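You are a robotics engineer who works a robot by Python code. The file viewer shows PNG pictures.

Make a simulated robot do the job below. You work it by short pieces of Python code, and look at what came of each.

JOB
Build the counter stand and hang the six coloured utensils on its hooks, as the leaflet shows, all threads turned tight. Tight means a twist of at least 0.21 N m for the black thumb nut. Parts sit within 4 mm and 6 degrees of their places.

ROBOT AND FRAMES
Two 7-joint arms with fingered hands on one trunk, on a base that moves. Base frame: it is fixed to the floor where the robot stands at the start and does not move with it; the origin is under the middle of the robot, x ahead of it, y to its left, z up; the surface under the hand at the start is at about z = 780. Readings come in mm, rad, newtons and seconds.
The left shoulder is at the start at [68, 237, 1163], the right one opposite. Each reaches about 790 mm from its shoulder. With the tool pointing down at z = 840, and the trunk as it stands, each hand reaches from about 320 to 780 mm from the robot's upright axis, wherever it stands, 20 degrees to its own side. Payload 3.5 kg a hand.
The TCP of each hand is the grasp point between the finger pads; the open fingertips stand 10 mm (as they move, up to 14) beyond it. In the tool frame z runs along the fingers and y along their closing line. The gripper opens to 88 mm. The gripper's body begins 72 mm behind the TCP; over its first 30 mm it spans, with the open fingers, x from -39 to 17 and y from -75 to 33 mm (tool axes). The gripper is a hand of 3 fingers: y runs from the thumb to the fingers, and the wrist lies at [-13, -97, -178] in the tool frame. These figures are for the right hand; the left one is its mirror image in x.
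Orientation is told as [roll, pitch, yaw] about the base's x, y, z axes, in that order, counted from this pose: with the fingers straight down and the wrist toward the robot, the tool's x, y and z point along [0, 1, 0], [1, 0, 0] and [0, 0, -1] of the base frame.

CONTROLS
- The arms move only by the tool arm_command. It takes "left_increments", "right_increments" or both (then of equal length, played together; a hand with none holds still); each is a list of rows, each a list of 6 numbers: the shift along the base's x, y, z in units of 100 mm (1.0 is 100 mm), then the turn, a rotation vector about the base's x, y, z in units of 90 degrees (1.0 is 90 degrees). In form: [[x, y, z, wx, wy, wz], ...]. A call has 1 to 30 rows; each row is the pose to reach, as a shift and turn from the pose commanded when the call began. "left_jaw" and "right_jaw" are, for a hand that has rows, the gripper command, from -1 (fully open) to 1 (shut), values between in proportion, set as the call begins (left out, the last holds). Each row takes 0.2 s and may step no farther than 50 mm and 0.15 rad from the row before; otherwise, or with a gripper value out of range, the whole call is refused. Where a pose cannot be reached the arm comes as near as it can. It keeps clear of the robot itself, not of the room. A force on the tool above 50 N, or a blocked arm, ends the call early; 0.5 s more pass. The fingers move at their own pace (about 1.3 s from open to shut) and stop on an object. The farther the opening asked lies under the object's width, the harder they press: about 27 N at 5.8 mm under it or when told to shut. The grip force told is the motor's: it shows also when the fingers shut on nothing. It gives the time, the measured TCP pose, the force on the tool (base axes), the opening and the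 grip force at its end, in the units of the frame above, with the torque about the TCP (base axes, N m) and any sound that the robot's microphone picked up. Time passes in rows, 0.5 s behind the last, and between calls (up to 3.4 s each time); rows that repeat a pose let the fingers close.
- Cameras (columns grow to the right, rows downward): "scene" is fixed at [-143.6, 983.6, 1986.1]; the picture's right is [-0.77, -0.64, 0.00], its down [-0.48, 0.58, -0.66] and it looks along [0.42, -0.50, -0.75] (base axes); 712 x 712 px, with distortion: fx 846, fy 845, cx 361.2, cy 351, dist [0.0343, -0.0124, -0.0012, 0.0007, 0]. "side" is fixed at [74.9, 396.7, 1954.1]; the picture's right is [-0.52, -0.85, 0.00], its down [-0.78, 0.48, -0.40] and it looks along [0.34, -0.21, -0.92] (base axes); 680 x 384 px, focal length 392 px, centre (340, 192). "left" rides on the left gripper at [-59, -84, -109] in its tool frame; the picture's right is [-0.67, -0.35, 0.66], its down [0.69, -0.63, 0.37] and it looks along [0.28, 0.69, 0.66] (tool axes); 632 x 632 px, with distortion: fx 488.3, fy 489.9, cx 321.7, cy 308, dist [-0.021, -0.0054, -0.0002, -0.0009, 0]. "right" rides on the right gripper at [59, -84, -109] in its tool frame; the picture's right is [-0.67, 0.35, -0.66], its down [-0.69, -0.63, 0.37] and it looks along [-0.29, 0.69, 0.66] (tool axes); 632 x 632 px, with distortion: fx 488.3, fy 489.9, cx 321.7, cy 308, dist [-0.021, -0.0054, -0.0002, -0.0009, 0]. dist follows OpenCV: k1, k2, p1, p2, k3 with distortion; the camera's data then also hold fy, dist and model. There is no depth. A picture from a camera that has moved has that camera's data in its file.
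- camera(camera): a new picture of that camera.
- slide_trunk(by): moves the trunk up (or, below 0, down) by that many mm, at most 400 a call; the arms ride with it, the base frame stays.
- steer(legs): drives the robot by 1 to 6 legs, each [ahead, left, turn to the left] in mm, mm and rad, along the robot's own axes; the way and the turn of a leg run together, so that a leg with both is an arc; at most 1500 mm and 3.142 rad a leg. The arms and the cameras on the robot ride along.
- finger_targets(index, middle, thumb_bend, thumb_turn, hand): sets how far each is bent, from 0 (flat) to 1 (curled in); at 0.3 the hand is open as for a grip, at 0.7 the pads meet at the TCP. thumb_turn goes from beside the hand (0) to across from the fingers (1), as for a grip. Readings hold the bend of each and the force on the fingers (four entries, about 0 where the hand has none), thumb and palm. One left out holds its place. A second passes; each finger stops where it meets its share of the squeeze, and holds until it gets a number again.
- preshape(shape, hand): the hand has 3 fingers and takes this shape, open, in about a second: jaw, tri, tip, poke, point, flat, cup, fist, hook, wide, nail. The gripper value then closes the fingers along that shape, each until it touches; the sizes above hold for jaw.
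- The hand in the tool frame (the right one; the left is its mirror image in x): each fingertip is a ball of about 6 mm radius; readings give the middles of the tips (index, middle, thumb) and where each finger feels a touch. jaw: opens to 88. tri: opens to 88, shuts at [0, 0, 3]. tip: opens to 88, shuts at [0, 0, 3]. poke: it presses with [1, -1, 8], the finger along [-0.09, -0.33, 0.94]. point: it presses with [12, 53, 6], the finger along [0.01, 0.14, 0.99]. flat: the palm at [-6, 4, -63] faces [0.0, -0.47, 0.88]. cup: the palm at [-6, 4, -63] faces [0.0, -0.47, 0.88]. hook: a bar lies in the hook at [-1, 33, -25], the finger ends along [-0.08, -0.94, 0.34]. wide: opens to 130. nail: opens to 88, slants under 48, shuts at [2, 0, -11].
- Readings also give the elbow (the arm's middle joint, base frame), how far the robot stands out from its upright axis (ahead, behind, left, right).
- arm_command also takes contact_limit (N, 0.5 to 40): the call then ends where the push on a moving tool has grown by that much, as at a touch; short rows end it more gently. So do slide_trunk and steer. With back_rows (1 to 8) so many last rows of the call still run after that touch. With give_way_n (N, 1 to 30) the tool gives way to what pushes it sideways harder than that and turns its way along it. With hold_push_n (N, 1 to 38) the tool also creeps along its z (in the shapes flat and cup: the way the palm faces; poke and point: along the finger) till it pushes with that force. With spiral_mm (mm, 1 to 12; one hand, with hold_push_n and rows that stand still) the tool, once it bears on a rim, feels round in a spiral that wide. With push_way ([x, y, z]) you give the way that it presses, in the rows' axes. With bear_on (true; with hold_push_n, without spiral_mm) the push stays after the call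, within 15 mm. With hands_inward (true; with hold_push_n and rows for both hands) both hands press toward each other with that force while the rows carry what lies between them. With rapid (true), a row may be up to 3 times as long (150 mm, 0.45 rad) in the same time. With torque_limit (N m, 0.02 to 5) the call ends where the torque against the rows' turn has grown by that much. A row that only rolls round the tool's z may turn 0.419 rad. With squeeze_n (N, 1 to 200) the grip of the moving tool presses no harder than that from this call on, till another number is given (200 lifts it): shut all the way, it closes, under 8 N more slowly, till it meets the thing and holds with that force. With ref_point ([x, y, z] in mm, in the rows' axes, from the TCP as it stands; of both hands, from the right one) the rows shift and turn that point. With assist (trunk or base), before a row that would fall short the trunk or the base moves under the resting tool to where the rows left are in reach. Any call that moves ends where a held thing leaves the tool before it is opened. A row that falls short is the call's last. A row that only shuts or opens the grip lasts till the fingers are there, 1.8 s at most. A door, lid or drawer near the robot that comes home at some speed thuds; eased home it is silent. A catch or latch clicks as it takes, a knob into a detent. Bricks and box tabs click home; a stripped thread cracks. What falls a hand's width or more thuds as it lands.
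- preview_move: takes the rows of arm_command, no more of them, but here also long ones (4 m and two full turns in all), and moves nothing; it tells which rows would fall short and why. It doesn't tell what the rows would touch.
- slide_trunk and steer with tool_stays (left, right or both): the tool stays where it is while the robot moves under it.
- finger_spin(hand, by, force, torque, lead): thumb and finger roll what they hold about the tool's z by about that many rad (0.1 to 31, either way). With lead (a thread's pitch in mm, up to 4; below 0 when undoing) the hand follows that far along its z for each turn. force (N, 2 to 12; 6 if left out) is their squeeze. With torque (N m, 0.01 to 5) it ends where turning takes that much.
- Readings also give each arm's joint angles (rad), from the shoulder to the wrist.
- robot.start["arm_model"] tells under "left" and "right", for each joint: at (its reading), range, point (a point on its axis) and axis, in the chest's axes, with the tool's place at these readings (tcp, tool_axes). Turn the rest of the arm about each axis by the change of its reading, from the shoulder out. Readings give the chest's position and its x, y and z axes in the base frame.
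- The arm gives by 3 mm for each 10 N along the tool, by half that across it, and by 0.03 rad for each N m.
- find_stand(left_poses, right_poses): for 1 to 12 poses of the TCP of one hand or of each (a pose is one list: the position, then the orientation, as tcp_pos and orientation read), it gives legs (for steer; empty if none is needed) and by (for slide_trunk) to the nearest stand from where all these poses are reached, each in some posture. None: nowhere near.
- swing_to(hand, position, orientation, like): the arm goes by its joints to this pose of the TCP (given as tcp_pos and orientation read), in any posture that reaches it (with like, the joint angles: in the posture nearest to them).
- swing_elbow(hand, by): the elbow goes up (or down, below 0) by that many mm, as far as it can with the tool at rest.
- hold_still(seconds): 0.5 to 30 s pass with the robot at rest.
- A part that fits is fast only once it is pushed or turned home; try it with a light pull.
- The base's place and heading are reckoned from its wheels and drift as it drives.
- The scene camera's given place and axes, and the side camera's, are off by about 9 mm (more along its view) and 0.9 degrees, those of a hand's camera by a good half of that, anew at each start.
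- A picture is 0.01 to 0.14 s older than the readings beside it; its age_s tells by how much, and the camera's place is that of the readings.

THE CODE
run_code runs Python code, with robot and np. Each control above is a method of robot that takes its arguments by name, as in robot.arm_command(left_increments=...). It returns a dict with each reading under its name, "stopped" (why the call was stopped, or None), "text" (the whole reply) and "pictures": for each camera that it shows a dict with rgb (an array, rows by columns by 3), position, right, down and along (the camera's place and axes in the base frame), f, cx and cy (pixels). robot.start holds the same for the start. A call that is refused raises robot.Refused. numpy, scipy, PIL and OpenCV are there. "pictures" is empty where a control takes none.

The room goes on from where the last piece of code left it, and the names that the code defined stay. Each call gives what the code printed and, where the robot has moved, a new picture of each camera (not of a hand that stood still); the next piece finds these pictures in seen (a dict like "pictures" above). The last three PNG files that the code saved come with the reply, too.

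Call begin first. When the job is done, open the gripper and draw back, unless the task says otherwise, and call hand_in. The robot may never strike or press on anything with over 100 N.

Request:
begin()

```text
The code runs in /workdir/runs/start0.
time_s: 0.0
left_tcp_pos: [505.4, 241.9, 1085.0]
left_orientation: [0.001, 0.002, 0.003]
left_wrist_force: [0.5, 0.0, -0.1]
left_wrist_torque: [-0.01, 0.04, -0.01]
left_finger_gap: 87.7
left_grip_force: 0.1
left_shape: jaw
left_bend: [0.3, 0.3, 0.3, 0.97]
left_finger forces: [0.0, 0.1, 0.0, 0.1, 0.0, 0.1]
left_fingertips: [[-4.8, 49.5, 2.1], [8.6, 50.4, 3.1], [0.5, -50.0, 1.0]]
left_joint angles: [1.133, 1.197, -0.52, 2.059, 1.789, -2.005, 1.613]
left_elbow: [260.1, 473.6, 1148.1]
right_tcp_pos: [528.9, -238.4, 1106.7]
right_orientation: [0.0, 0.001, 0.002]
right_wrist_force: [0.3, 0.3, 0.6]
right_wrist_torque: [0.01, 0.0, 0.01]
right_finger_gap: 87.6
right_grip_force: 0.0
right_shape: jaw
right_bend: [0.3, 0.3, 0.3, 0.97]
right_finger forces: [0.0, 0.0, 0.0, 0.1, 0.1, 0.0]
right_fingertips: [[4.3, 49.6, 1.3], [-9.2, 49.5, 3.7], [-0.5, -50.8, 1.1]]
right_joint angles: [1.672, 1.382, -1.189, 1.953, -2.26, 1.553, -2.583]
right_elbow: [245.3, -470.7, 1252.8]
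trunk travel left (down, up): [-235.0, 220.0]
robot x, y, heading: [-2.3, 4.1, 0.002]
stands out: [594.0, 230.0, 545.0, 536.0]
chest position: [11.9, -0.5, 1158.8]
chest axes: [[0.9913, 0.0, -0.1313], [0.0, 1.0, 0.0], [0.1313, 0.0, 0.9913]]
at 0 s; pictures: scene, right, left, side
```

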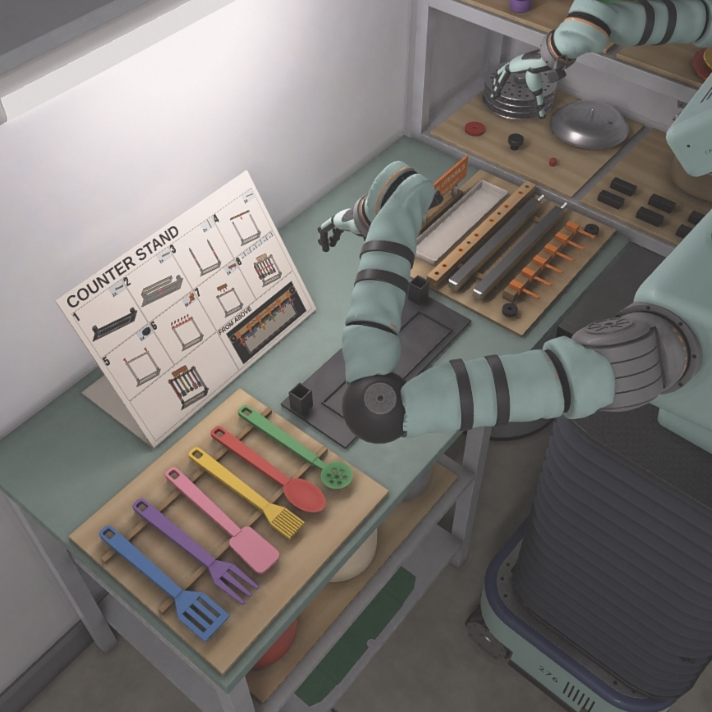

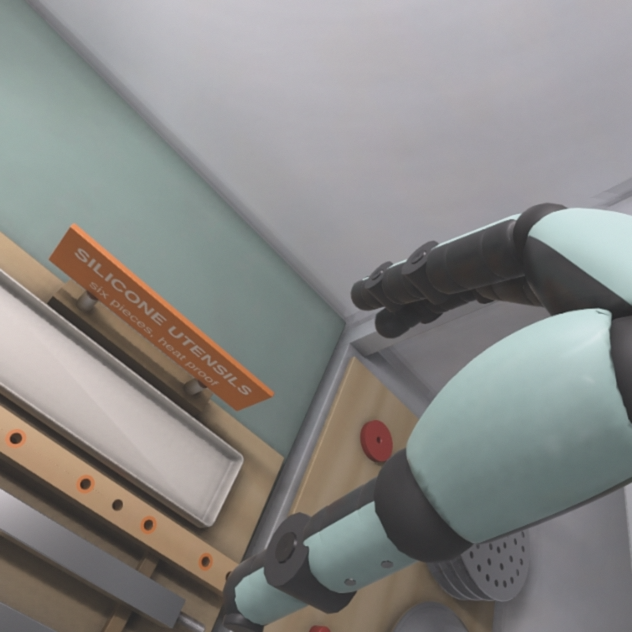

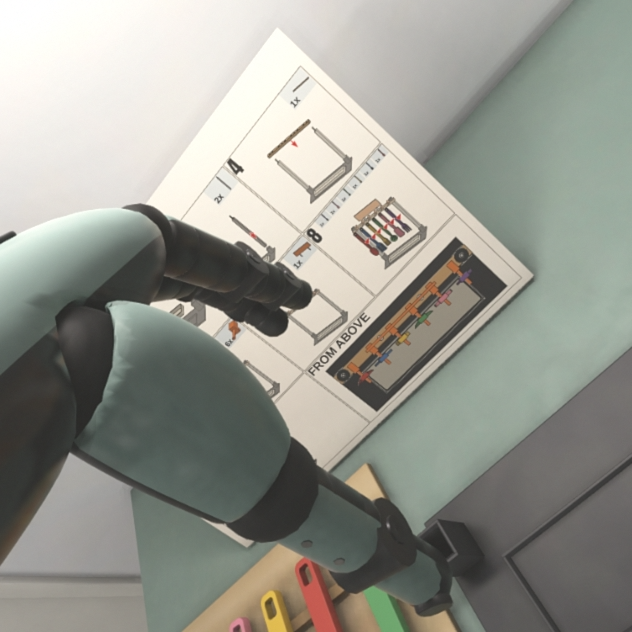

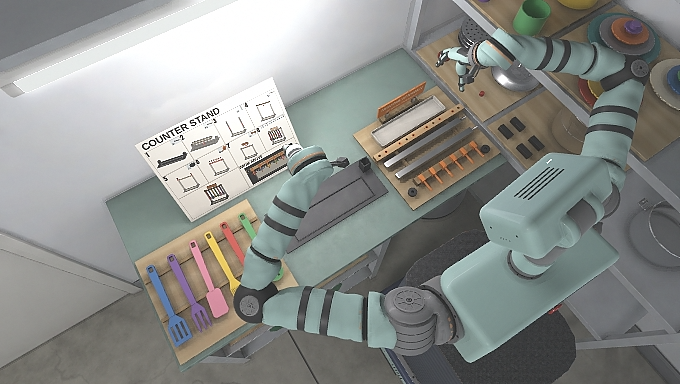

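```python
import numpy as np, cv2, os, json
from PIL import Image
s=robot.start
print(s.keys())
for k,v in s['pictures'].items():
    print(k,{a:(b if a!='rgb' else b.shape) for a,b in v.items()})
print(s['arm_model'])
print(os.getcwd(), os.listdir('.'))
print([m for m in dir(robot) if not m.startswith('_')])
def crop(img,x0,y0,x1,y1,sc,name):
    c=img[y0:y1,x0:x1]
    c=cv2.resize(c,None,fx=sc,fy=sc,interpolation=cv2.INTER_CUBIC)
    Image.fromarray(c).save(name)
im=s['pictures']['scene']['rgb']
crop(im,40,160,330,450,4,'a.png')
crop(im,390,130,640,360,4,'b.png')
```

```text
dict_keys(['stopped', 'text', 'time_s', 'left_tcp_pos', 'left_orientation', 'left_wrist_force', 'left_wrist_torque', 'left_finger_gap', 'left_grip_force', 'left_shape', 'left_bend', 'left_finger forces', 'left_fingertips', 'left_joint angles', 'left_elbow', 'right_tcp_pos', 'right_orientation', 'right_wrist_force', 'right_wrist_torque', 'right_finger_gap', 'right_grip_force', 'right_shape', 'right_bend', 'right_finger forces', 'right_fingertips', 'right_joint angles', 'right_elbow', 'trunk travel left (down, up)', 'robot x, y, heading', 'stands out', 'chest position', 'chest axes', 'pictures', 'arm_model'])
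scene {'position': array([-143.6,  983.6, 1986.1]), 'right': array([-0.7669, -0.6417,  0.    ]), 'down': array([-0.4842,  0.5787, -0.6562]), 'along': array([ 0.4211, -0.5033, -0.7546]), 'f': 846.0, 'cx': 361.2, 'cy': 351.0, 'fy': 845.0, 'dist': array([ 0.0343, -0.0124, -0.0012,  0.0007,  0.    ]), 'model': 'radial', 'age_s': 0.014, 'rgb': (712, 712, 3)}
right {'position': array([ 445.5, -178.8, 1218.7]), 'right': array([ 0.3492, -0.6702,  0.6549]), 'down': array([-0.6299, -0.6853, -0.3656]), 'along': array([ 0.6938, -0.2849, -0.6615]), 'f': 488.3, 'cx': 321.7, 'cy': 308.0, 'fy': 489.9, 'dist': array([-0.021 , -0.0054, -0.0002, -0.0009,  0.    ]), 'model': 'radial', 'age_s': 0.045, 'rgb': (632, 632, 3)}
left {'position': array([ 421.5,  181.4, 1193.5]), 'right': array([-0.3487, -0.6704, -0.6549]), 'down': array([-0.6307,  0.6847, -0.3651]), 'along': array([ 0.6933,  0.2858, -0.6616]), 'f': 488.3, 'cx': 321.7, 'cy': 308.0, 'fy': 489.9, 'dist': array([-0.021 , -0.0054, -0.0002, -0.0009,  0.    ]), 'model': 'radial', 'age_s': 0.017, 'rgb': (632, 632, 3)}
side {'position': array([  74.9,  396.7, 1954.1]), 'right': array([-0.5209, -0.8536,  0.    ]), 'down': array([-0.7819,  0.4772, -0.4011]), 'along': array([ 0.3424, -0.2089, -0.916 ]), 'f': 392.2, 'cx': 340.0, 'cy': 192.0, 'age_s': 0.031, 'rgb': (384, 680, 3)}
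{'left': {'at': [1.13324, 1.19747, -0.51924, 2.05949, 1.78826, -2.00503, 1.61338], 'range': [[-1.15192, 2.96706], [-0.40143, 2.56563], [-2.56563, 2.56563], [0.03491, 2.51327], [-2.86234, 2.86234], [-2.86234, 2.86234], [-3.00197, 3.00197]], 'point': [[36.2, 173.0, 0.9], [54.2, 237.0, 11.9], [105.3, 311.5, 10.1], [245.1, 471.6, 20.6], [302.9, 411.9, 68.5], [374.5, 254.3, 157.0], [413.2, 254.4, 117.9]], 'axis': [[0.0009, -0.9553, -0.2955], [0.421, -0.2677, 0.8667], [-0.5648, -0.825, 0.0196], [0.4072, -0.2993, -0.8629], [-0.3685, 0.8106, -0.4551], [-0.967, 0.0359, -0.2522], [-0.7028, -0.0006, 0.7114]], 'slides': [False, False, False, False, False, False, False], 'tcp': [494.2, 241.8, -6.3], 'tool_axes': [[-0.001, 1.0, -0.0002], [0.9911, 0.001, 0.1331], [0.1331, 0.0, -0.9911]]}, 'right': {'at': [1.6722, 1.38282, -1.18839, 1.95285, -2.26055, 1.55369, -2.58361], 'range': [[-1.15192, 2.96706], [-0.40143, 2.56563], [-2.56563, 2.56563], [0.03491, 2.51327], [-2.86234, 2.86234], [-2.86234, 2.86234], [-3.00197, 3.00197]], 'point': [[36.2, -173.0, 0.8], [56.0, -234.0, 21.9], [98.0, -308.9, 49.7], [218.6, -468.0, 123.4], [289.5, -409.3, 150.6], [395.8, -250.0, 183.8], [434.5, -250.0, 144.7]], 'axis': [[-0.0009, -0.9553, 0.2955], [0.1042, -0.294, -0.9501], [0.4655, -0.8298, 0.3078], [-0.4246, 0.0958, 0.9003], [0.547, 0.8195, 0.1708], [0.0257, 0.7346, -0.6781], [0.703, -0.0001, -0.7112]], 'slides': [False, False, False, False, False, False, False], 'tcp': [515.6, -237.3, 20.5], 'tool_axes': [[0.0001, 1.0, -0.0001], [0.9911, -0.0001, 0.1335], [0.1335, -0.0001, -0.9911]]}}
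/workdir/runs/start0 ['now.json', '.link', '.new', '.mark', '.shown', 'printed.txt', 'pics']
['Refused', 'start']
at 0 s; pictures: a.png, b.png
```

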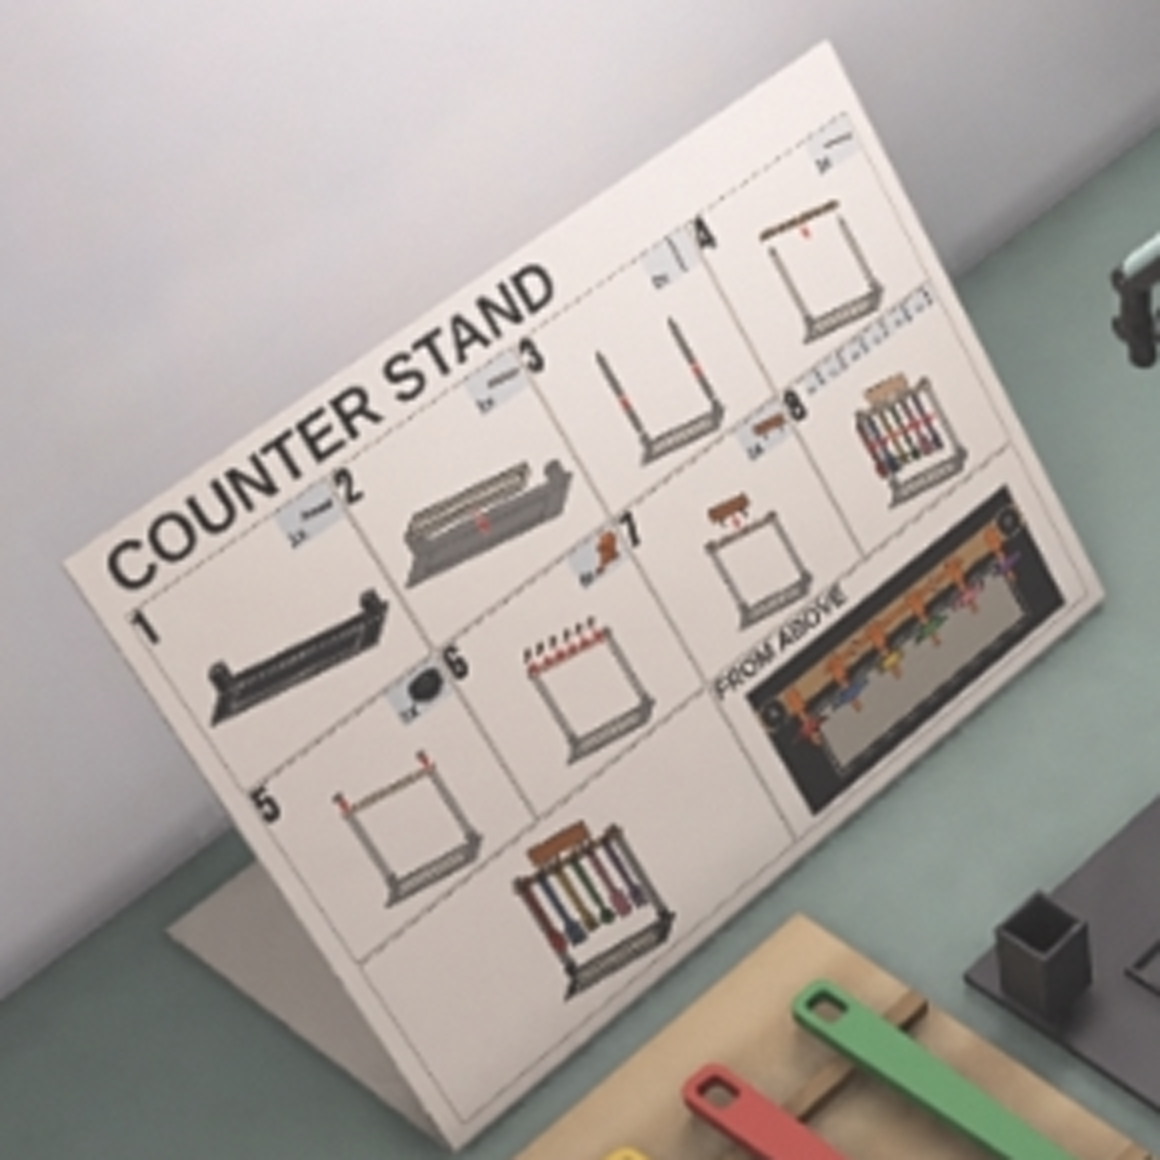

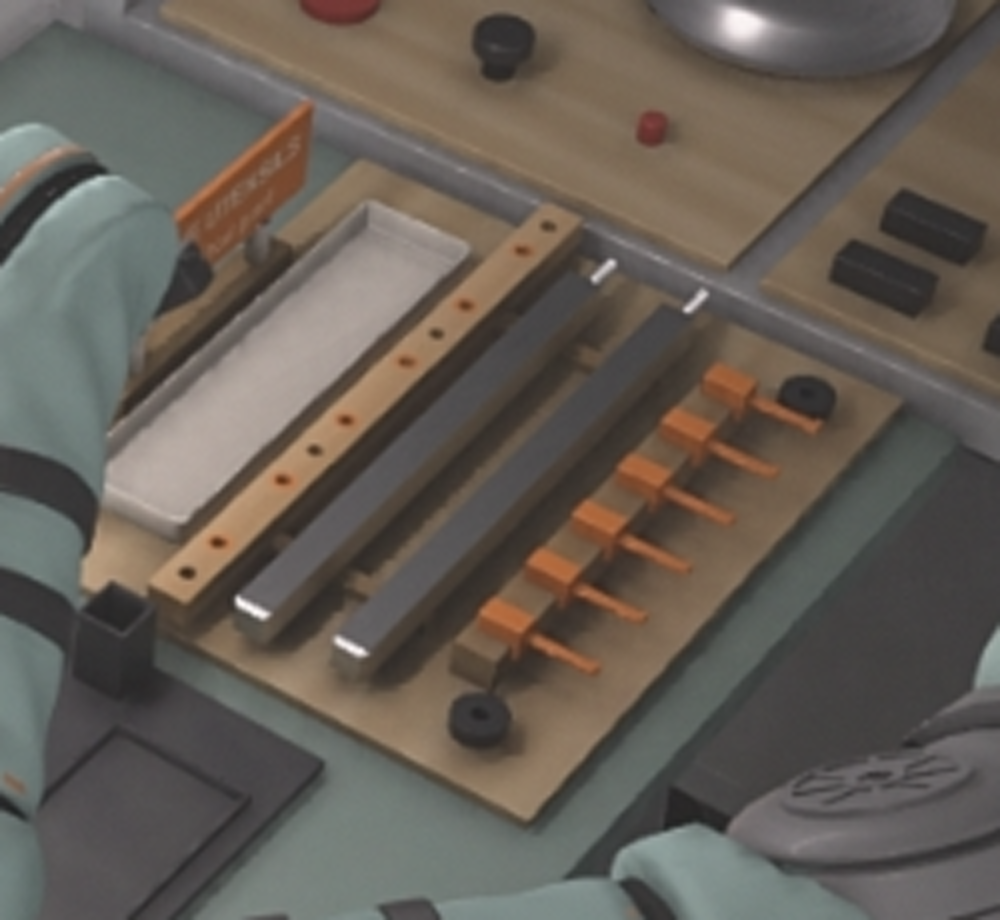

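```python
lib = r'''
import numpy as np, cv2, os, json, pickle
from PIL import Image, ImageDraw
from scipy.spatial.transform import Rotation as Rot, Slerp
np.set_printoptions(precision=3, suppress=True, linewidth=160)
R0=np.array([[0,1,0],[1,0,0],[0,0,-1.]]).T
def o2R(o): return Rot.from_euler('xyz',o).as_matrix()@R0
def R2o(R): return Rot.from_matrix(R@R0.T).as_euler('xyz')
def Rv(v): return Rot.from_rotvec(v).as_matrix()
def Rx(d): return Rv([np.radians(d),0,0])
def Ry(d): return Rv([0,np.radians(d),0])
def Rz(d): return Rv([0,0,np.radians(d)])
def A(*a): return np.array(a,float)
def unit(v): v=np.array(v,float); return v/np.linalg.norm(v)
def Kof(p): return np.array([[p['f'],0,p['cx']],[0,p.get('fy',p['f']),p['cy']],[0,0,1.]])
def Dof(p): return np.array(p.get('dist',np.zeros(5)),float)
def Cof(p): return np.array([p['right'],p['down'],p['along']],float).T
def ray(p,uv):
    n=cv2.undistortPoints(np.array(uv,float).reshape(-1,1,2),Kof(p),Dof(p)).reshape(-1,2)
    d=np.c_[n,np.ones(len(n))]@Cof(p).T
    d/=np.linalg.norm(d,axis=1)[:,None]
    return d
def onz(p,uv,z):
    d=ray(p,uv); o=np.array(p['position'],float)
    t=(z-o[2])/d[:,2]
    r=o+d*t[:,None]
    return r[0] if np.ndim(uv)==1 else r
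def onplane(p,uv,p0,n):
    d=ray(p,uv); o=np.array(p['position'],float)
    t=((np.array(p0)-o)@n)/(d@n)
    r=o+d*t[:,None]
    return r[0] if np.ndim(uv)==1 else r
def proj(p,X):
    X=np.array(X,float); one=X.ndim==1
    Xc=(X.reshape(-1,3)-p['position'])@Cof(p)
    uv,_=cv2.projectPoints(Xc,np.zeros(3),np.zeros(3),Kof(p),Dof(p))
    uv=uv.reshape(-1,2)
    return uv[0] if one else uv
def tri(obs):
    M=np.zeros((3,3)); b=np.zeros(3)
    for p,uv in obs:
        d=ray(p,uv)[0]; P=np.eye(3)-np.outer(d,d)
        M+=P; b+=P@p['position']
    X=np.linalg.solve(M,b)
    return X,[float(np.round(np.linalg.norm(proj(p,X)-uv),1)) for p,uv in obs]
def crop(img,x0,y0,x1,y1,sc,name,grid=0,gamma=1.0):
    if isinstance(img,dict): img=img['rgb']
    x0=max(0,int(x0));y0=max(0,int(y0));x1=min(img.shape[1],int(x1));y1=min(img.shape[0],int(y1))
    c=img[y0:y1,x0:x1]
    if gamma!=1.0: c=(255*(c/255.)**gamma).astype(np.uint8)
    c=cv2.resize(c,None,fx=sc,fy=sc,interpolation=cv2.INTER_CUBIC)
    im=Image.fromarray(c)
    if grid:
        d=ImageDraw.Draw(im)
        for x in range((x0//grid+1)*grid,x1,grid):
            X=(x-x0+.5)*sc; d.line([X,0,X,8],fill=(255,255,0)); d.text((X+2,8),str(x),fill=(255,255,0))
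            for y in range((y0//grid+1)*grid,y1,grid):
                Y=(y-y0+.5)*sc; d.line([X-2,Y,X+2,Y],fill=(0,255,255)); d.line([X,Y-2,X,Y+2],fill=(0,255,255))
        for y in range((y0//grid+1)*grid,y1,grid):
            Y=(y-y0+.5)*sc; d.line([0,Y,8,Y],fill=(255,255,0)); d.text((10,Y-5),str(y),fill=(255,255,0))
    if name: im.save(name)
    return im
def rect(p,org,ex,ey,w,h,sc,name=None,gamma=1.0):
    """picture of a plane: org = top-left point, ex = right, ey = down, w,h in mm"""
    u,v=np.meshgrid((np.arange(int(w*sc))+.5)/sc,(np.arange(int(h*sc))+.5)/sc)
    X=np.array(org,float)+u[...,None]*np.array(ex,float)+v[...,None]*np.array(ey,float)
    Xc=(X-p['position'])@Cof(p)
    z=np.maximum(Xc[...,2],1e-3)
    x=Xc[...,0]/z;y=Xc[...,1]/z
    k1,k2,p1,p2,k3=Dof(p); r2=x*x+y*y
    bad=(r2>1.6)|(Xc[...,2]<=0)
    f=1+k1*r2+k2*r2*r2+k3*r2**3
    xd=x*f+2*p1*x*y+p2*(r2+2*x*x); yd=y*f+p1*(r2+2*y*y)+2*p2*x*y
    K=Kof(p)
    mx=(xd*K[0,0]+K[0,2]).astype(np.float32);my=(yd*K[1,1]+K[1,2]).astype(np.float32)
    mx[bad]=-10
    o=cv2.remap(p['rgb'],mx,my,cv2.INTER_CUBIC)
    if gamma!=1.0: o=(255*(o/255.)**gamma).astype(np.uint8)
    if name: Image.fromarray(o).save(name)
    return o
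def topv(p,x0,x1,y0,y1,z,sc,name=None,grid=20,gamma=1.0):
    """view from above: up = +x, left = +y"""
    o=rect(p,[x1,y1,z],[0,-1,0],[-1,0,0],y1-y0,x1-x0,sc,gamma=gamma)
    im=Image.fromarray(o); d=ImageDraw.Draw(im)
    if grid:
        xs=range(int(np.ceil(x0/grid))*grid,int(x1)+1,grid); ys=range(int(np.ceil(y0/grid))*grid,int(y1)+1,grid)
        for x in xs:
            Y=(x1-x)*sc; d.text((2,Y-5),str(x),fill=(255,255,0))
            for y in ys:
                X=(y1-y)*sc; d.line([X-2,Y,X+2,Y],fill=(0,255,255)); d.line([X,Y-2,X,Y+2],fill=(0,255,255))
        for y in ys:
            d.text(((y1-y)*sc-8,2),str(y),fill=(255,255,0))
    if name: im.save(name)
    return im
'''
open('lib.py','w').write(lib); exec(lib)
S=robot.start['pictures']
topv(S['scene'],150,900,-600,750,780,1.0,'a.png',grid=50)
topv(S['side'],150,900,-600,750,780,1.0,'b.png',grid=50)
print(open('now.json').read()[:600]); print(os.listdir('pics'))
```

```text
{"scene": "pics/001_scene", "right": "pics/001_right", "left": "pics/001_left", "side": "pics/001_side"}
['001_scene.png', '001_right.png', '000_scene.png', '000_left.json', '001_right.json', '000_left.png', '000_scene.json', '001_side.png', '001_side.json', '000_right.png', '001_left.png', '001_left.json', '000_side.json', '001_scene.json', '000_right.json', '000_side.png']
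at 0 s; pictures: a.png, b.png
```

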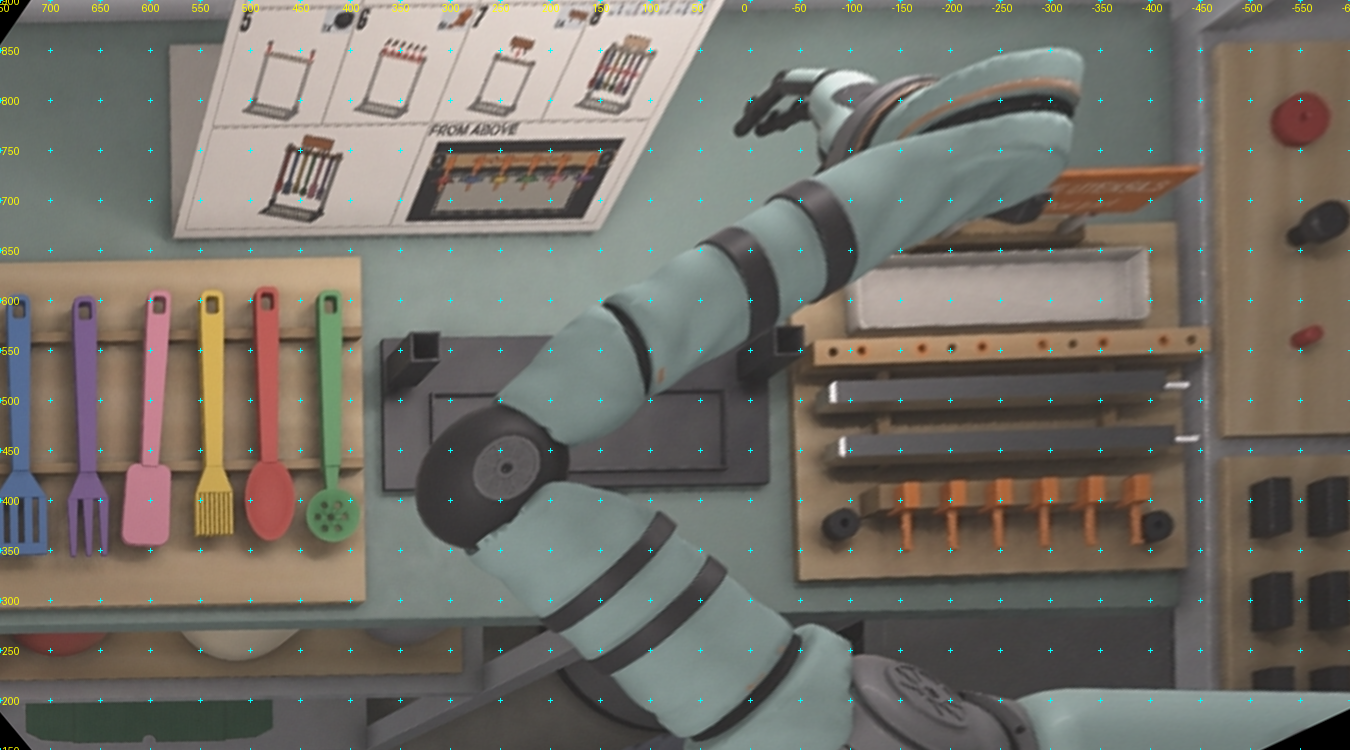

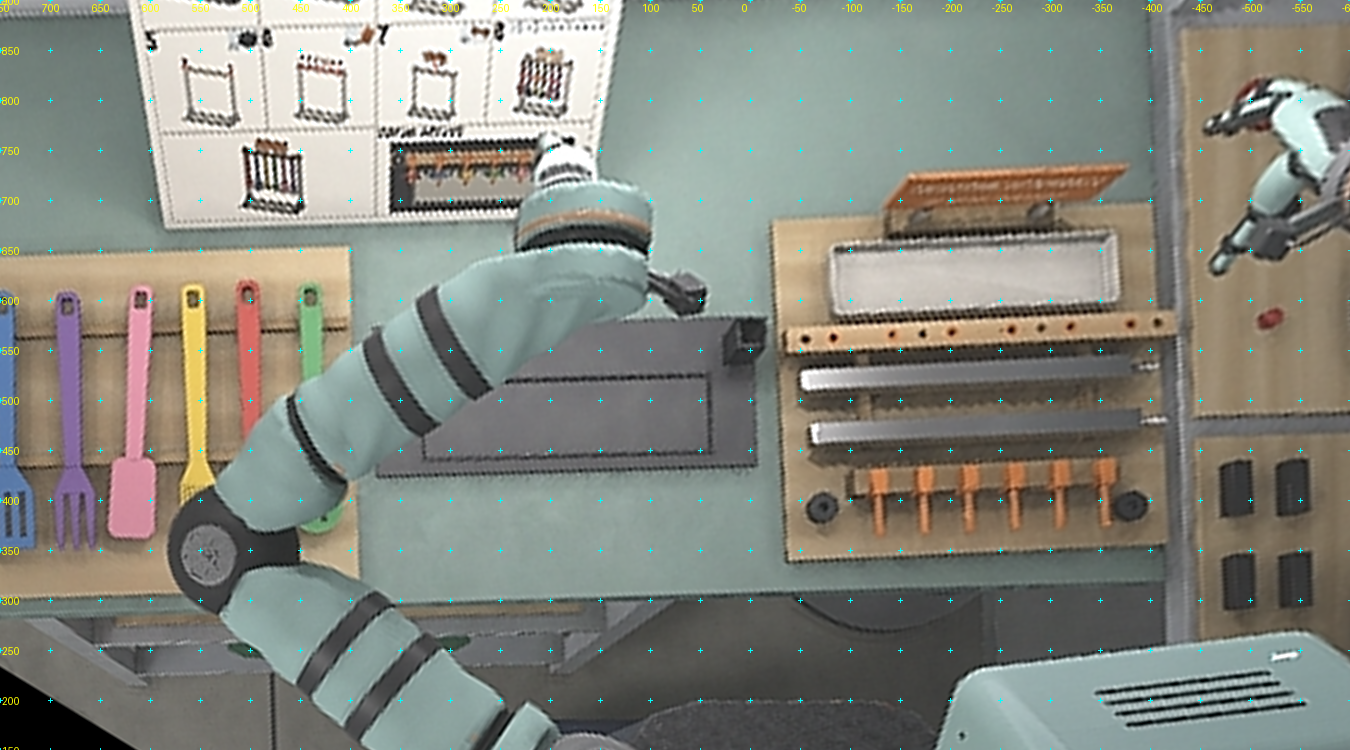

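```python
crop(S['side'],340,0,680,384,3.4,'a.png',grid=20)
crop(S['scene'],380,0,712,330,3.4,'b.png',grid=20)
```

```text
at 0 s; pictures: a.png, b.png
```

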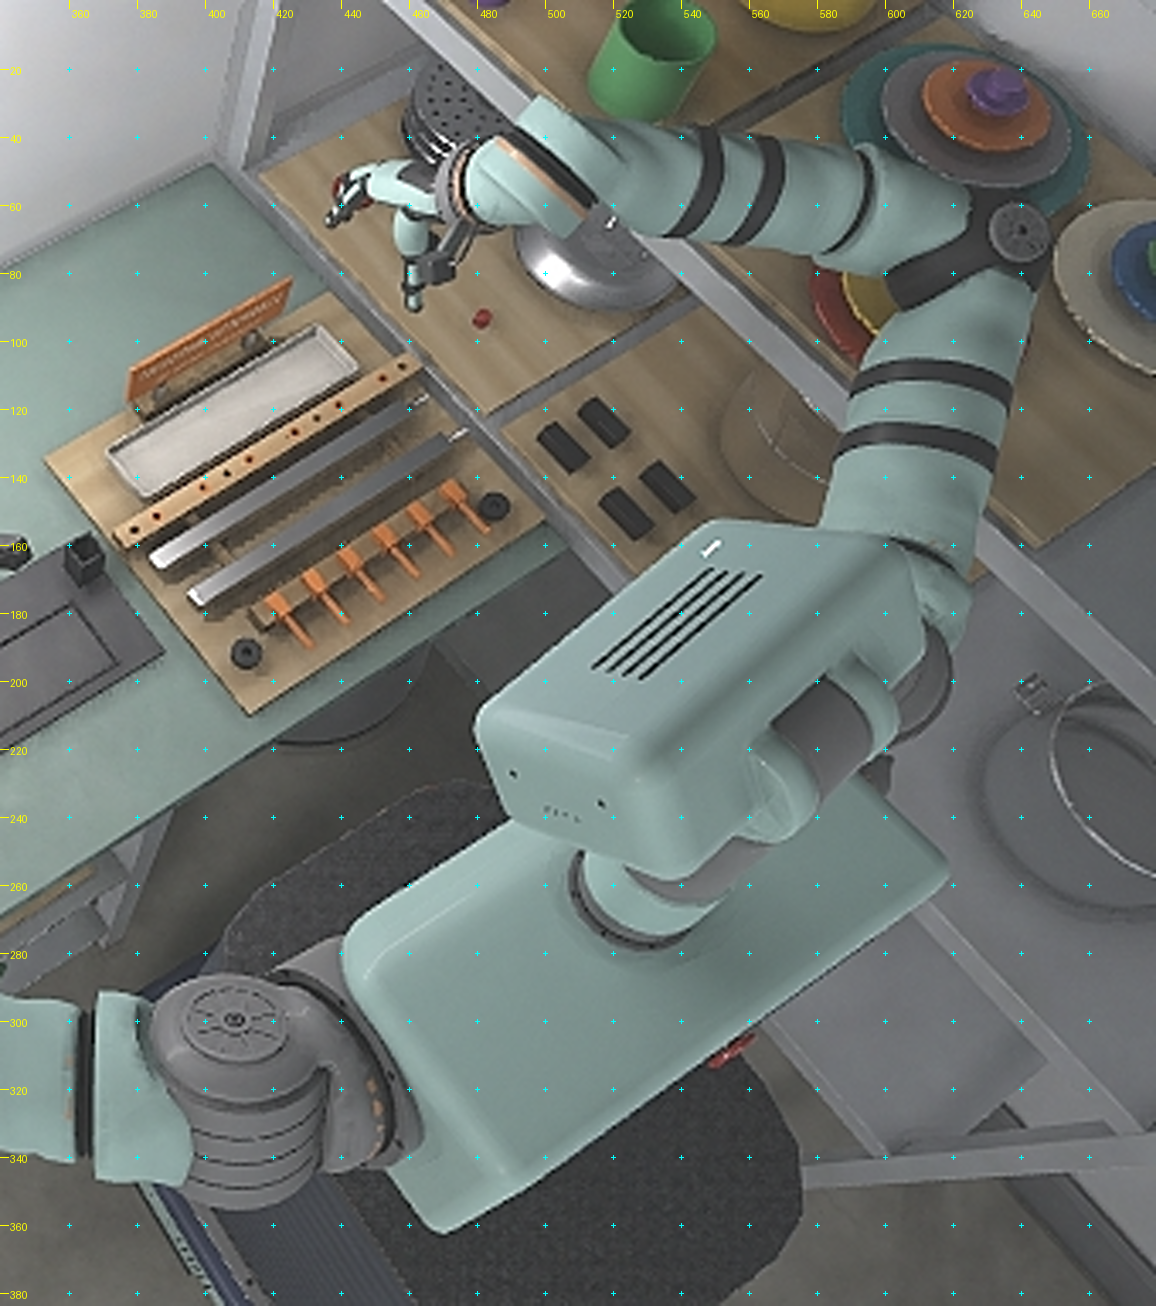

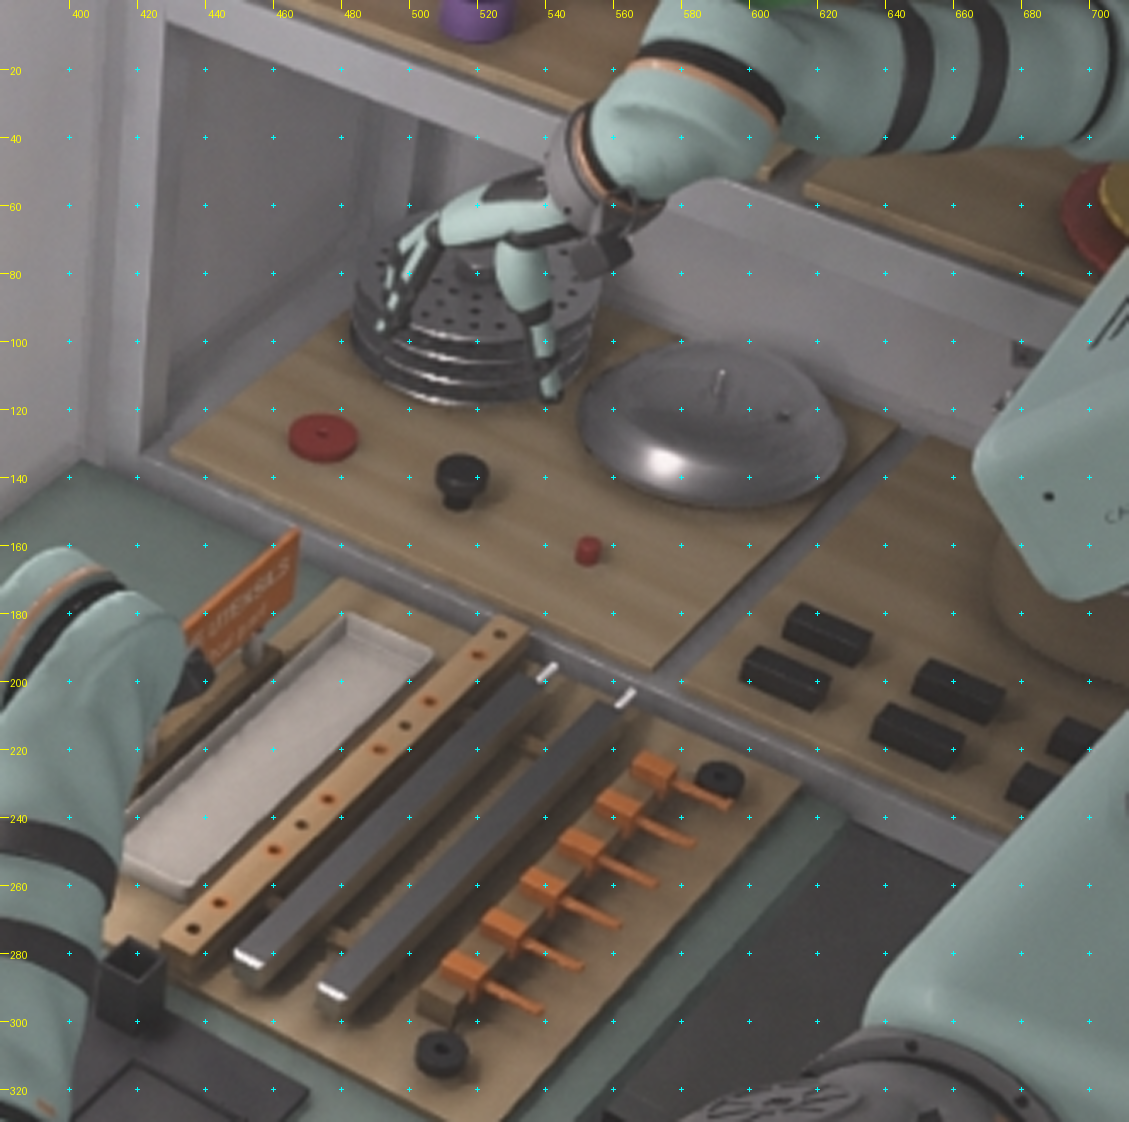

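```python
print('TL',tri([(S['scene'],(56,301)),(S['side'],(131,136))]))
print('TR',tri([(S['scene'],(247,170)),(S['side'],(272,77)),(S['left'],(279,28))]))
print('BR',tri([(S['scene'],(316,311)),(S['left'],(534,277))]))
print('BL',tri([(S['scene'],(154,448)),(S['side'],(191,223)),(S['left'],(249,547))]))
# shelf edge
def line2(p,a,b,q,c,d):
    n1=np.cross(ray(p,a)[0],ray(p,b)[0]); n2=np.cross(ray(q,c)[0],ray(q,d)[0])
    return onplane(p,a,q['position'],n2),onplane(p,b,q['position'],n2)
print('upper edge',line2(S['side'],(456,0),(680,207),S['scene'],(468,0),(700,92)))
print('board corner',tri([(S['scene'],(571,195)),(S['side'],(482,121))]))
print('red disc',tri([(S['scene'],(474,127)),(S['right'],(379,440))]))
lib2=r'''
ST={}
CMD={}
def upd(r):
    for k,v in r.items():
        if k not in('pictures',): ST[k]=v
    return r
def P(h): return np.array(ST[h+'_tcp_pos'],float)
def RR(h): return o2R(ST[h+'_orientation'])
def F(h): return np.array(ST[h+'_wrist_force'],float)
def TQ(h): return np.array(ST[h+'_wrist_torque'],float)
def show(h,tag=''):
    print(tag,h[0].upper(),'t',ST['time_s'],'p',P(h).round(1),'o',np.degrees(ST[h+'_orientation']).round(1),'F',F(h),'T',TQ(h),'gap',ST[h+'_finger_gap'],'gf',ST[h+'_grip_force'],'el',np.round(ST[h+'_elbow']),'stop',ST.get('stopped'))
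def extra(r):
    keys=('time_s','left_','right_','trunk travel','robot x','stands out','chest ')
    t=[l for l in r['text'].split('\n') if not l.startswith(keys)]
    if t: print('   |',' / '.join(t))
def mkrows(p0,R0_,way,step=35,ang=0.12):
    rows=[];pc,Rc=p0,R0_
    for p,R in way:
        p=np.array(p,float)
        rv=Rot.from_matrix(R@Rc.T).as_rotvec()
        n=max(1,int(np.ceil(max(np.linalg.norm(p-pc)/step,np.linalg.norm(rv)/ang)-1e-9)))
        for i in range(1,n+1):
            rows.append((pc+(p-pc)*i/n,Rv(rv*i/n)@Rc))
        pc,Rc=p,R
    return rows
def torow(p0,R0_,p,R):
    return list((p-p0)/100)+list(Rot.from_matrix(R@R0_.T).as_rotvec()/(np.pi/2))
def sync(h): CMD[h]=(P(h),RR(h))
def cam(c):
    r=robot.camera(camera=c); return r['pictures'][c]
'''
open('lib2.py','w').write(lib2); exec(lib2)
upd(robot.start)
r=robot.camera(camera='left'); print(r.keys()); print(r['text'])
r=robot.preview_move(left_increments=[[0.3,0.5,0,0,0,0]]); print(r)
```

```text
TL (array([ 828.667,  579.812, 1046.742]), [10.0, 6.1])
TR (array([ 815.42 ,  165.215, 1052.592]), [3.1, 2.7, 3.3])
BR (array([668.483, 158.887, 787.164]), [3.6, 8.1])
BL (array([661.348, 580.89 , 784.747]), [2.8, 1.9, 1.6])
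upper edge (array([ 652.561, -306.25 , 1226.203]), array([ -43.852, -397.943, 1158.858]))
board corner (array([ 452.354, -407.382,  836.185]), [6.7, 4.3])
red disc (array([ 735.99 , -465.945,  855.113]), [3.4, 7.3])
dict_keys(['stopped', 'text', 'taken', 'pictures'])
taken
{'stopped': None, 'text': 'every row is in reach\nleft fingertips at the last pose, as now bent (base frame): [[583.0, 287.0, 1084.0], [584.0, 301.0, 1083.0], [484.0, 292.0, 1085.0]]', 'every row is in reach': '', 'left fingertips at the last pose, as now bent (base frame)': [[583.0, 287.0, 1084.0], [584.0, 301.0, 1083.0], [484.0, 292.0, 1085.0]], 'pictures': {}}
at 0 s; pictures: scene, side
```

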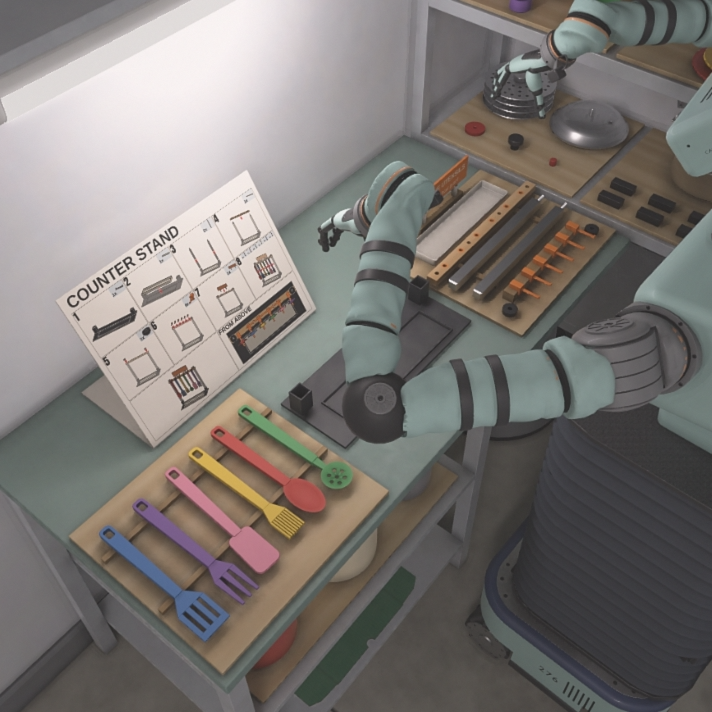

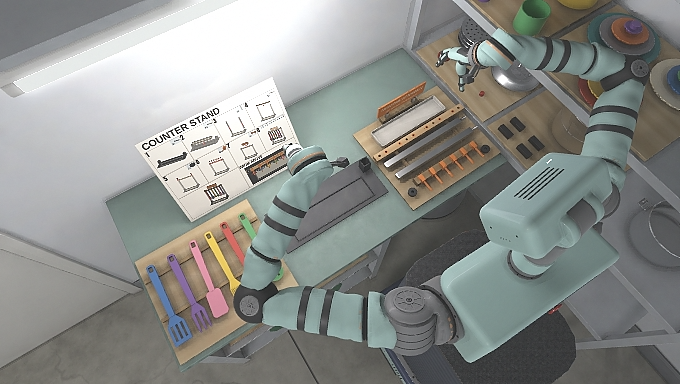

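```python
lib3=r'''
LAST={}
def go(h,way,step=35,ang=0.12,jaw=None,hold=0,quiet=False,check=True,base=None,**kw):
    """way: (p,R) or list of them, absolute; R None = keep"""
    if isinstance(way,tuple): way=[way]
    p0,R0_=(P(h),RR(h)) if base is None else base
    w=[];Rc=R0_
    for p,R in way:
        Rc=Rc if R is None else R
        w.append((np.array(p,float),Rc))
    rows=mkrows(p0,R0_,w,step,ang)
    rows+= [rows[-1]]*hold
    if check:
        idx=sorted(set(list(np.linspace(0,len(rows)-1,min(30,len(rows))).round().astype(int))))
        pv=robot.preview_move(**{h+'_increments':[torow(p0,R0_,*rows[i]) for i in idx]})
        if not pv['text'].startswith('every row is in reach'):
            print('PREVIEW:',pv['text']); raise RuntimeError('not in reach')
    while rows:
        ch,rows=rows[:30],rows[30:]
        a={h+'_increments':[torow(p0,R0_,p,R) for p,R in ch]}
        if jaw is not None: a[h+'_jaw']=jaw
        r=upd(robot.arm_command(**a,**kw)); LAST.update(r['pictures'])
        p0,R0_=ch[-1]
        if r['stopped']: break
    if not quiet or r['stopped']: show(h); extra(r)
    return r
def rel(h,d=(0,0,0),rv=(0,0,0),n=None,step=35,ang=0.12,jaw=None,hold=0,quiet=False,**kw):
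    """shift d in mm, turn rv in degrees from the commanded pose"""
    d=np.array(d,float); rv=np.radians(np.array(rv,float))
    if n is None: n=max(1,int(np.ceil(max(np.linalg.norm(d)/step,np.linalg.norm(rv)/ang)-1e-9)))
    rows=[list(d*i/n/100)+list(rv*i/n/(np.pi/2)) for i in range(1,n+1)]
    rows+=[rows[-1]]*hold
    a={h+'_increments':rows}
    if jaw is not None: a[h+'_jaw']=jaw
    r=upd(robot.arm_command(**a,**kw)); LAST.update(r['pictures'])
    if not quiet or r['stopped']: show(h); extra(r)
    return r
def pv(h,way):
    if isinstance(way,tuple): way=[way]
    p0,R0_=P(h),RR(h)
    rows=mkrows(p0,R0_,way,50,0.15)
    idx=sorted(set(list(np.linspace(0,len(rows)-1,min(30,len(rows))).round().astype(int))))
    t=robot.preview_move(**{h+'_increments':[torow(p0,R0_,*rows[i]) for i in idx]})['text']
    return t
def shot(h):
    p=cam(h); p['tcp']=P(h); p['R']=RR(h); p['hand']=h; return p
L='left';Rr='right'
'''
open('lib3.py','w').write(lib3); exec(lib3)
PIC={}
for i,(p) in enumerate([(590,480,1010),(590,360,1010),(590,240,1010)]):
    go(L,(A(*p),Ry(-12)@R0))
    PIC['leaf%d'%i]=shot(L)
ey=unit(A(665,0,785)-A(822,0,1050))
for i in range(3):
    rect(PIC['leaf%d'%i],[822,590,1050],[0,-1,0],ey,440,320,3,'l%d.png'%i)
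```

```text
L t 2.1 p [ 587.8  481.3 1010.2] o [ -0.1 -11.9  -0.1] F [-0.3  0.2 -0.7] T [-0.01  0.01  0.  ] gap 87.7 gf 0.1 el [ 182.  502. 1071.] stop None
   | left joints allow a turn about the tool's z of: [1.396, -1.745]
 L t 4.0 p [ 590.9  359.  1011.2] o [ -0.1 -11.9  -0.1] F [0.2 0.4 0.3] T [ 0.   -0.02  0.04] gap 87.7 gf 0.1 el [ 214.  480. 1057.] stop None
   | left joints allow a turn about the tool's z of: [2.443, -1.396]
 L t 5.4 p [ 589.2  238.1 1008.4] o [ -0.1 -12.   -0.1] F [ 0.7 -1.6  0. ] T [0.   0.02 0.  ] gap 87.7 gf 0.0 el [ 266.  430. 1044.] stop None
   | left joints allow a turn about the tool's z of: [2.793, -0.873]
at 5 s; pictures: scene, left, side, l0.png, l1.png, l2.png
```

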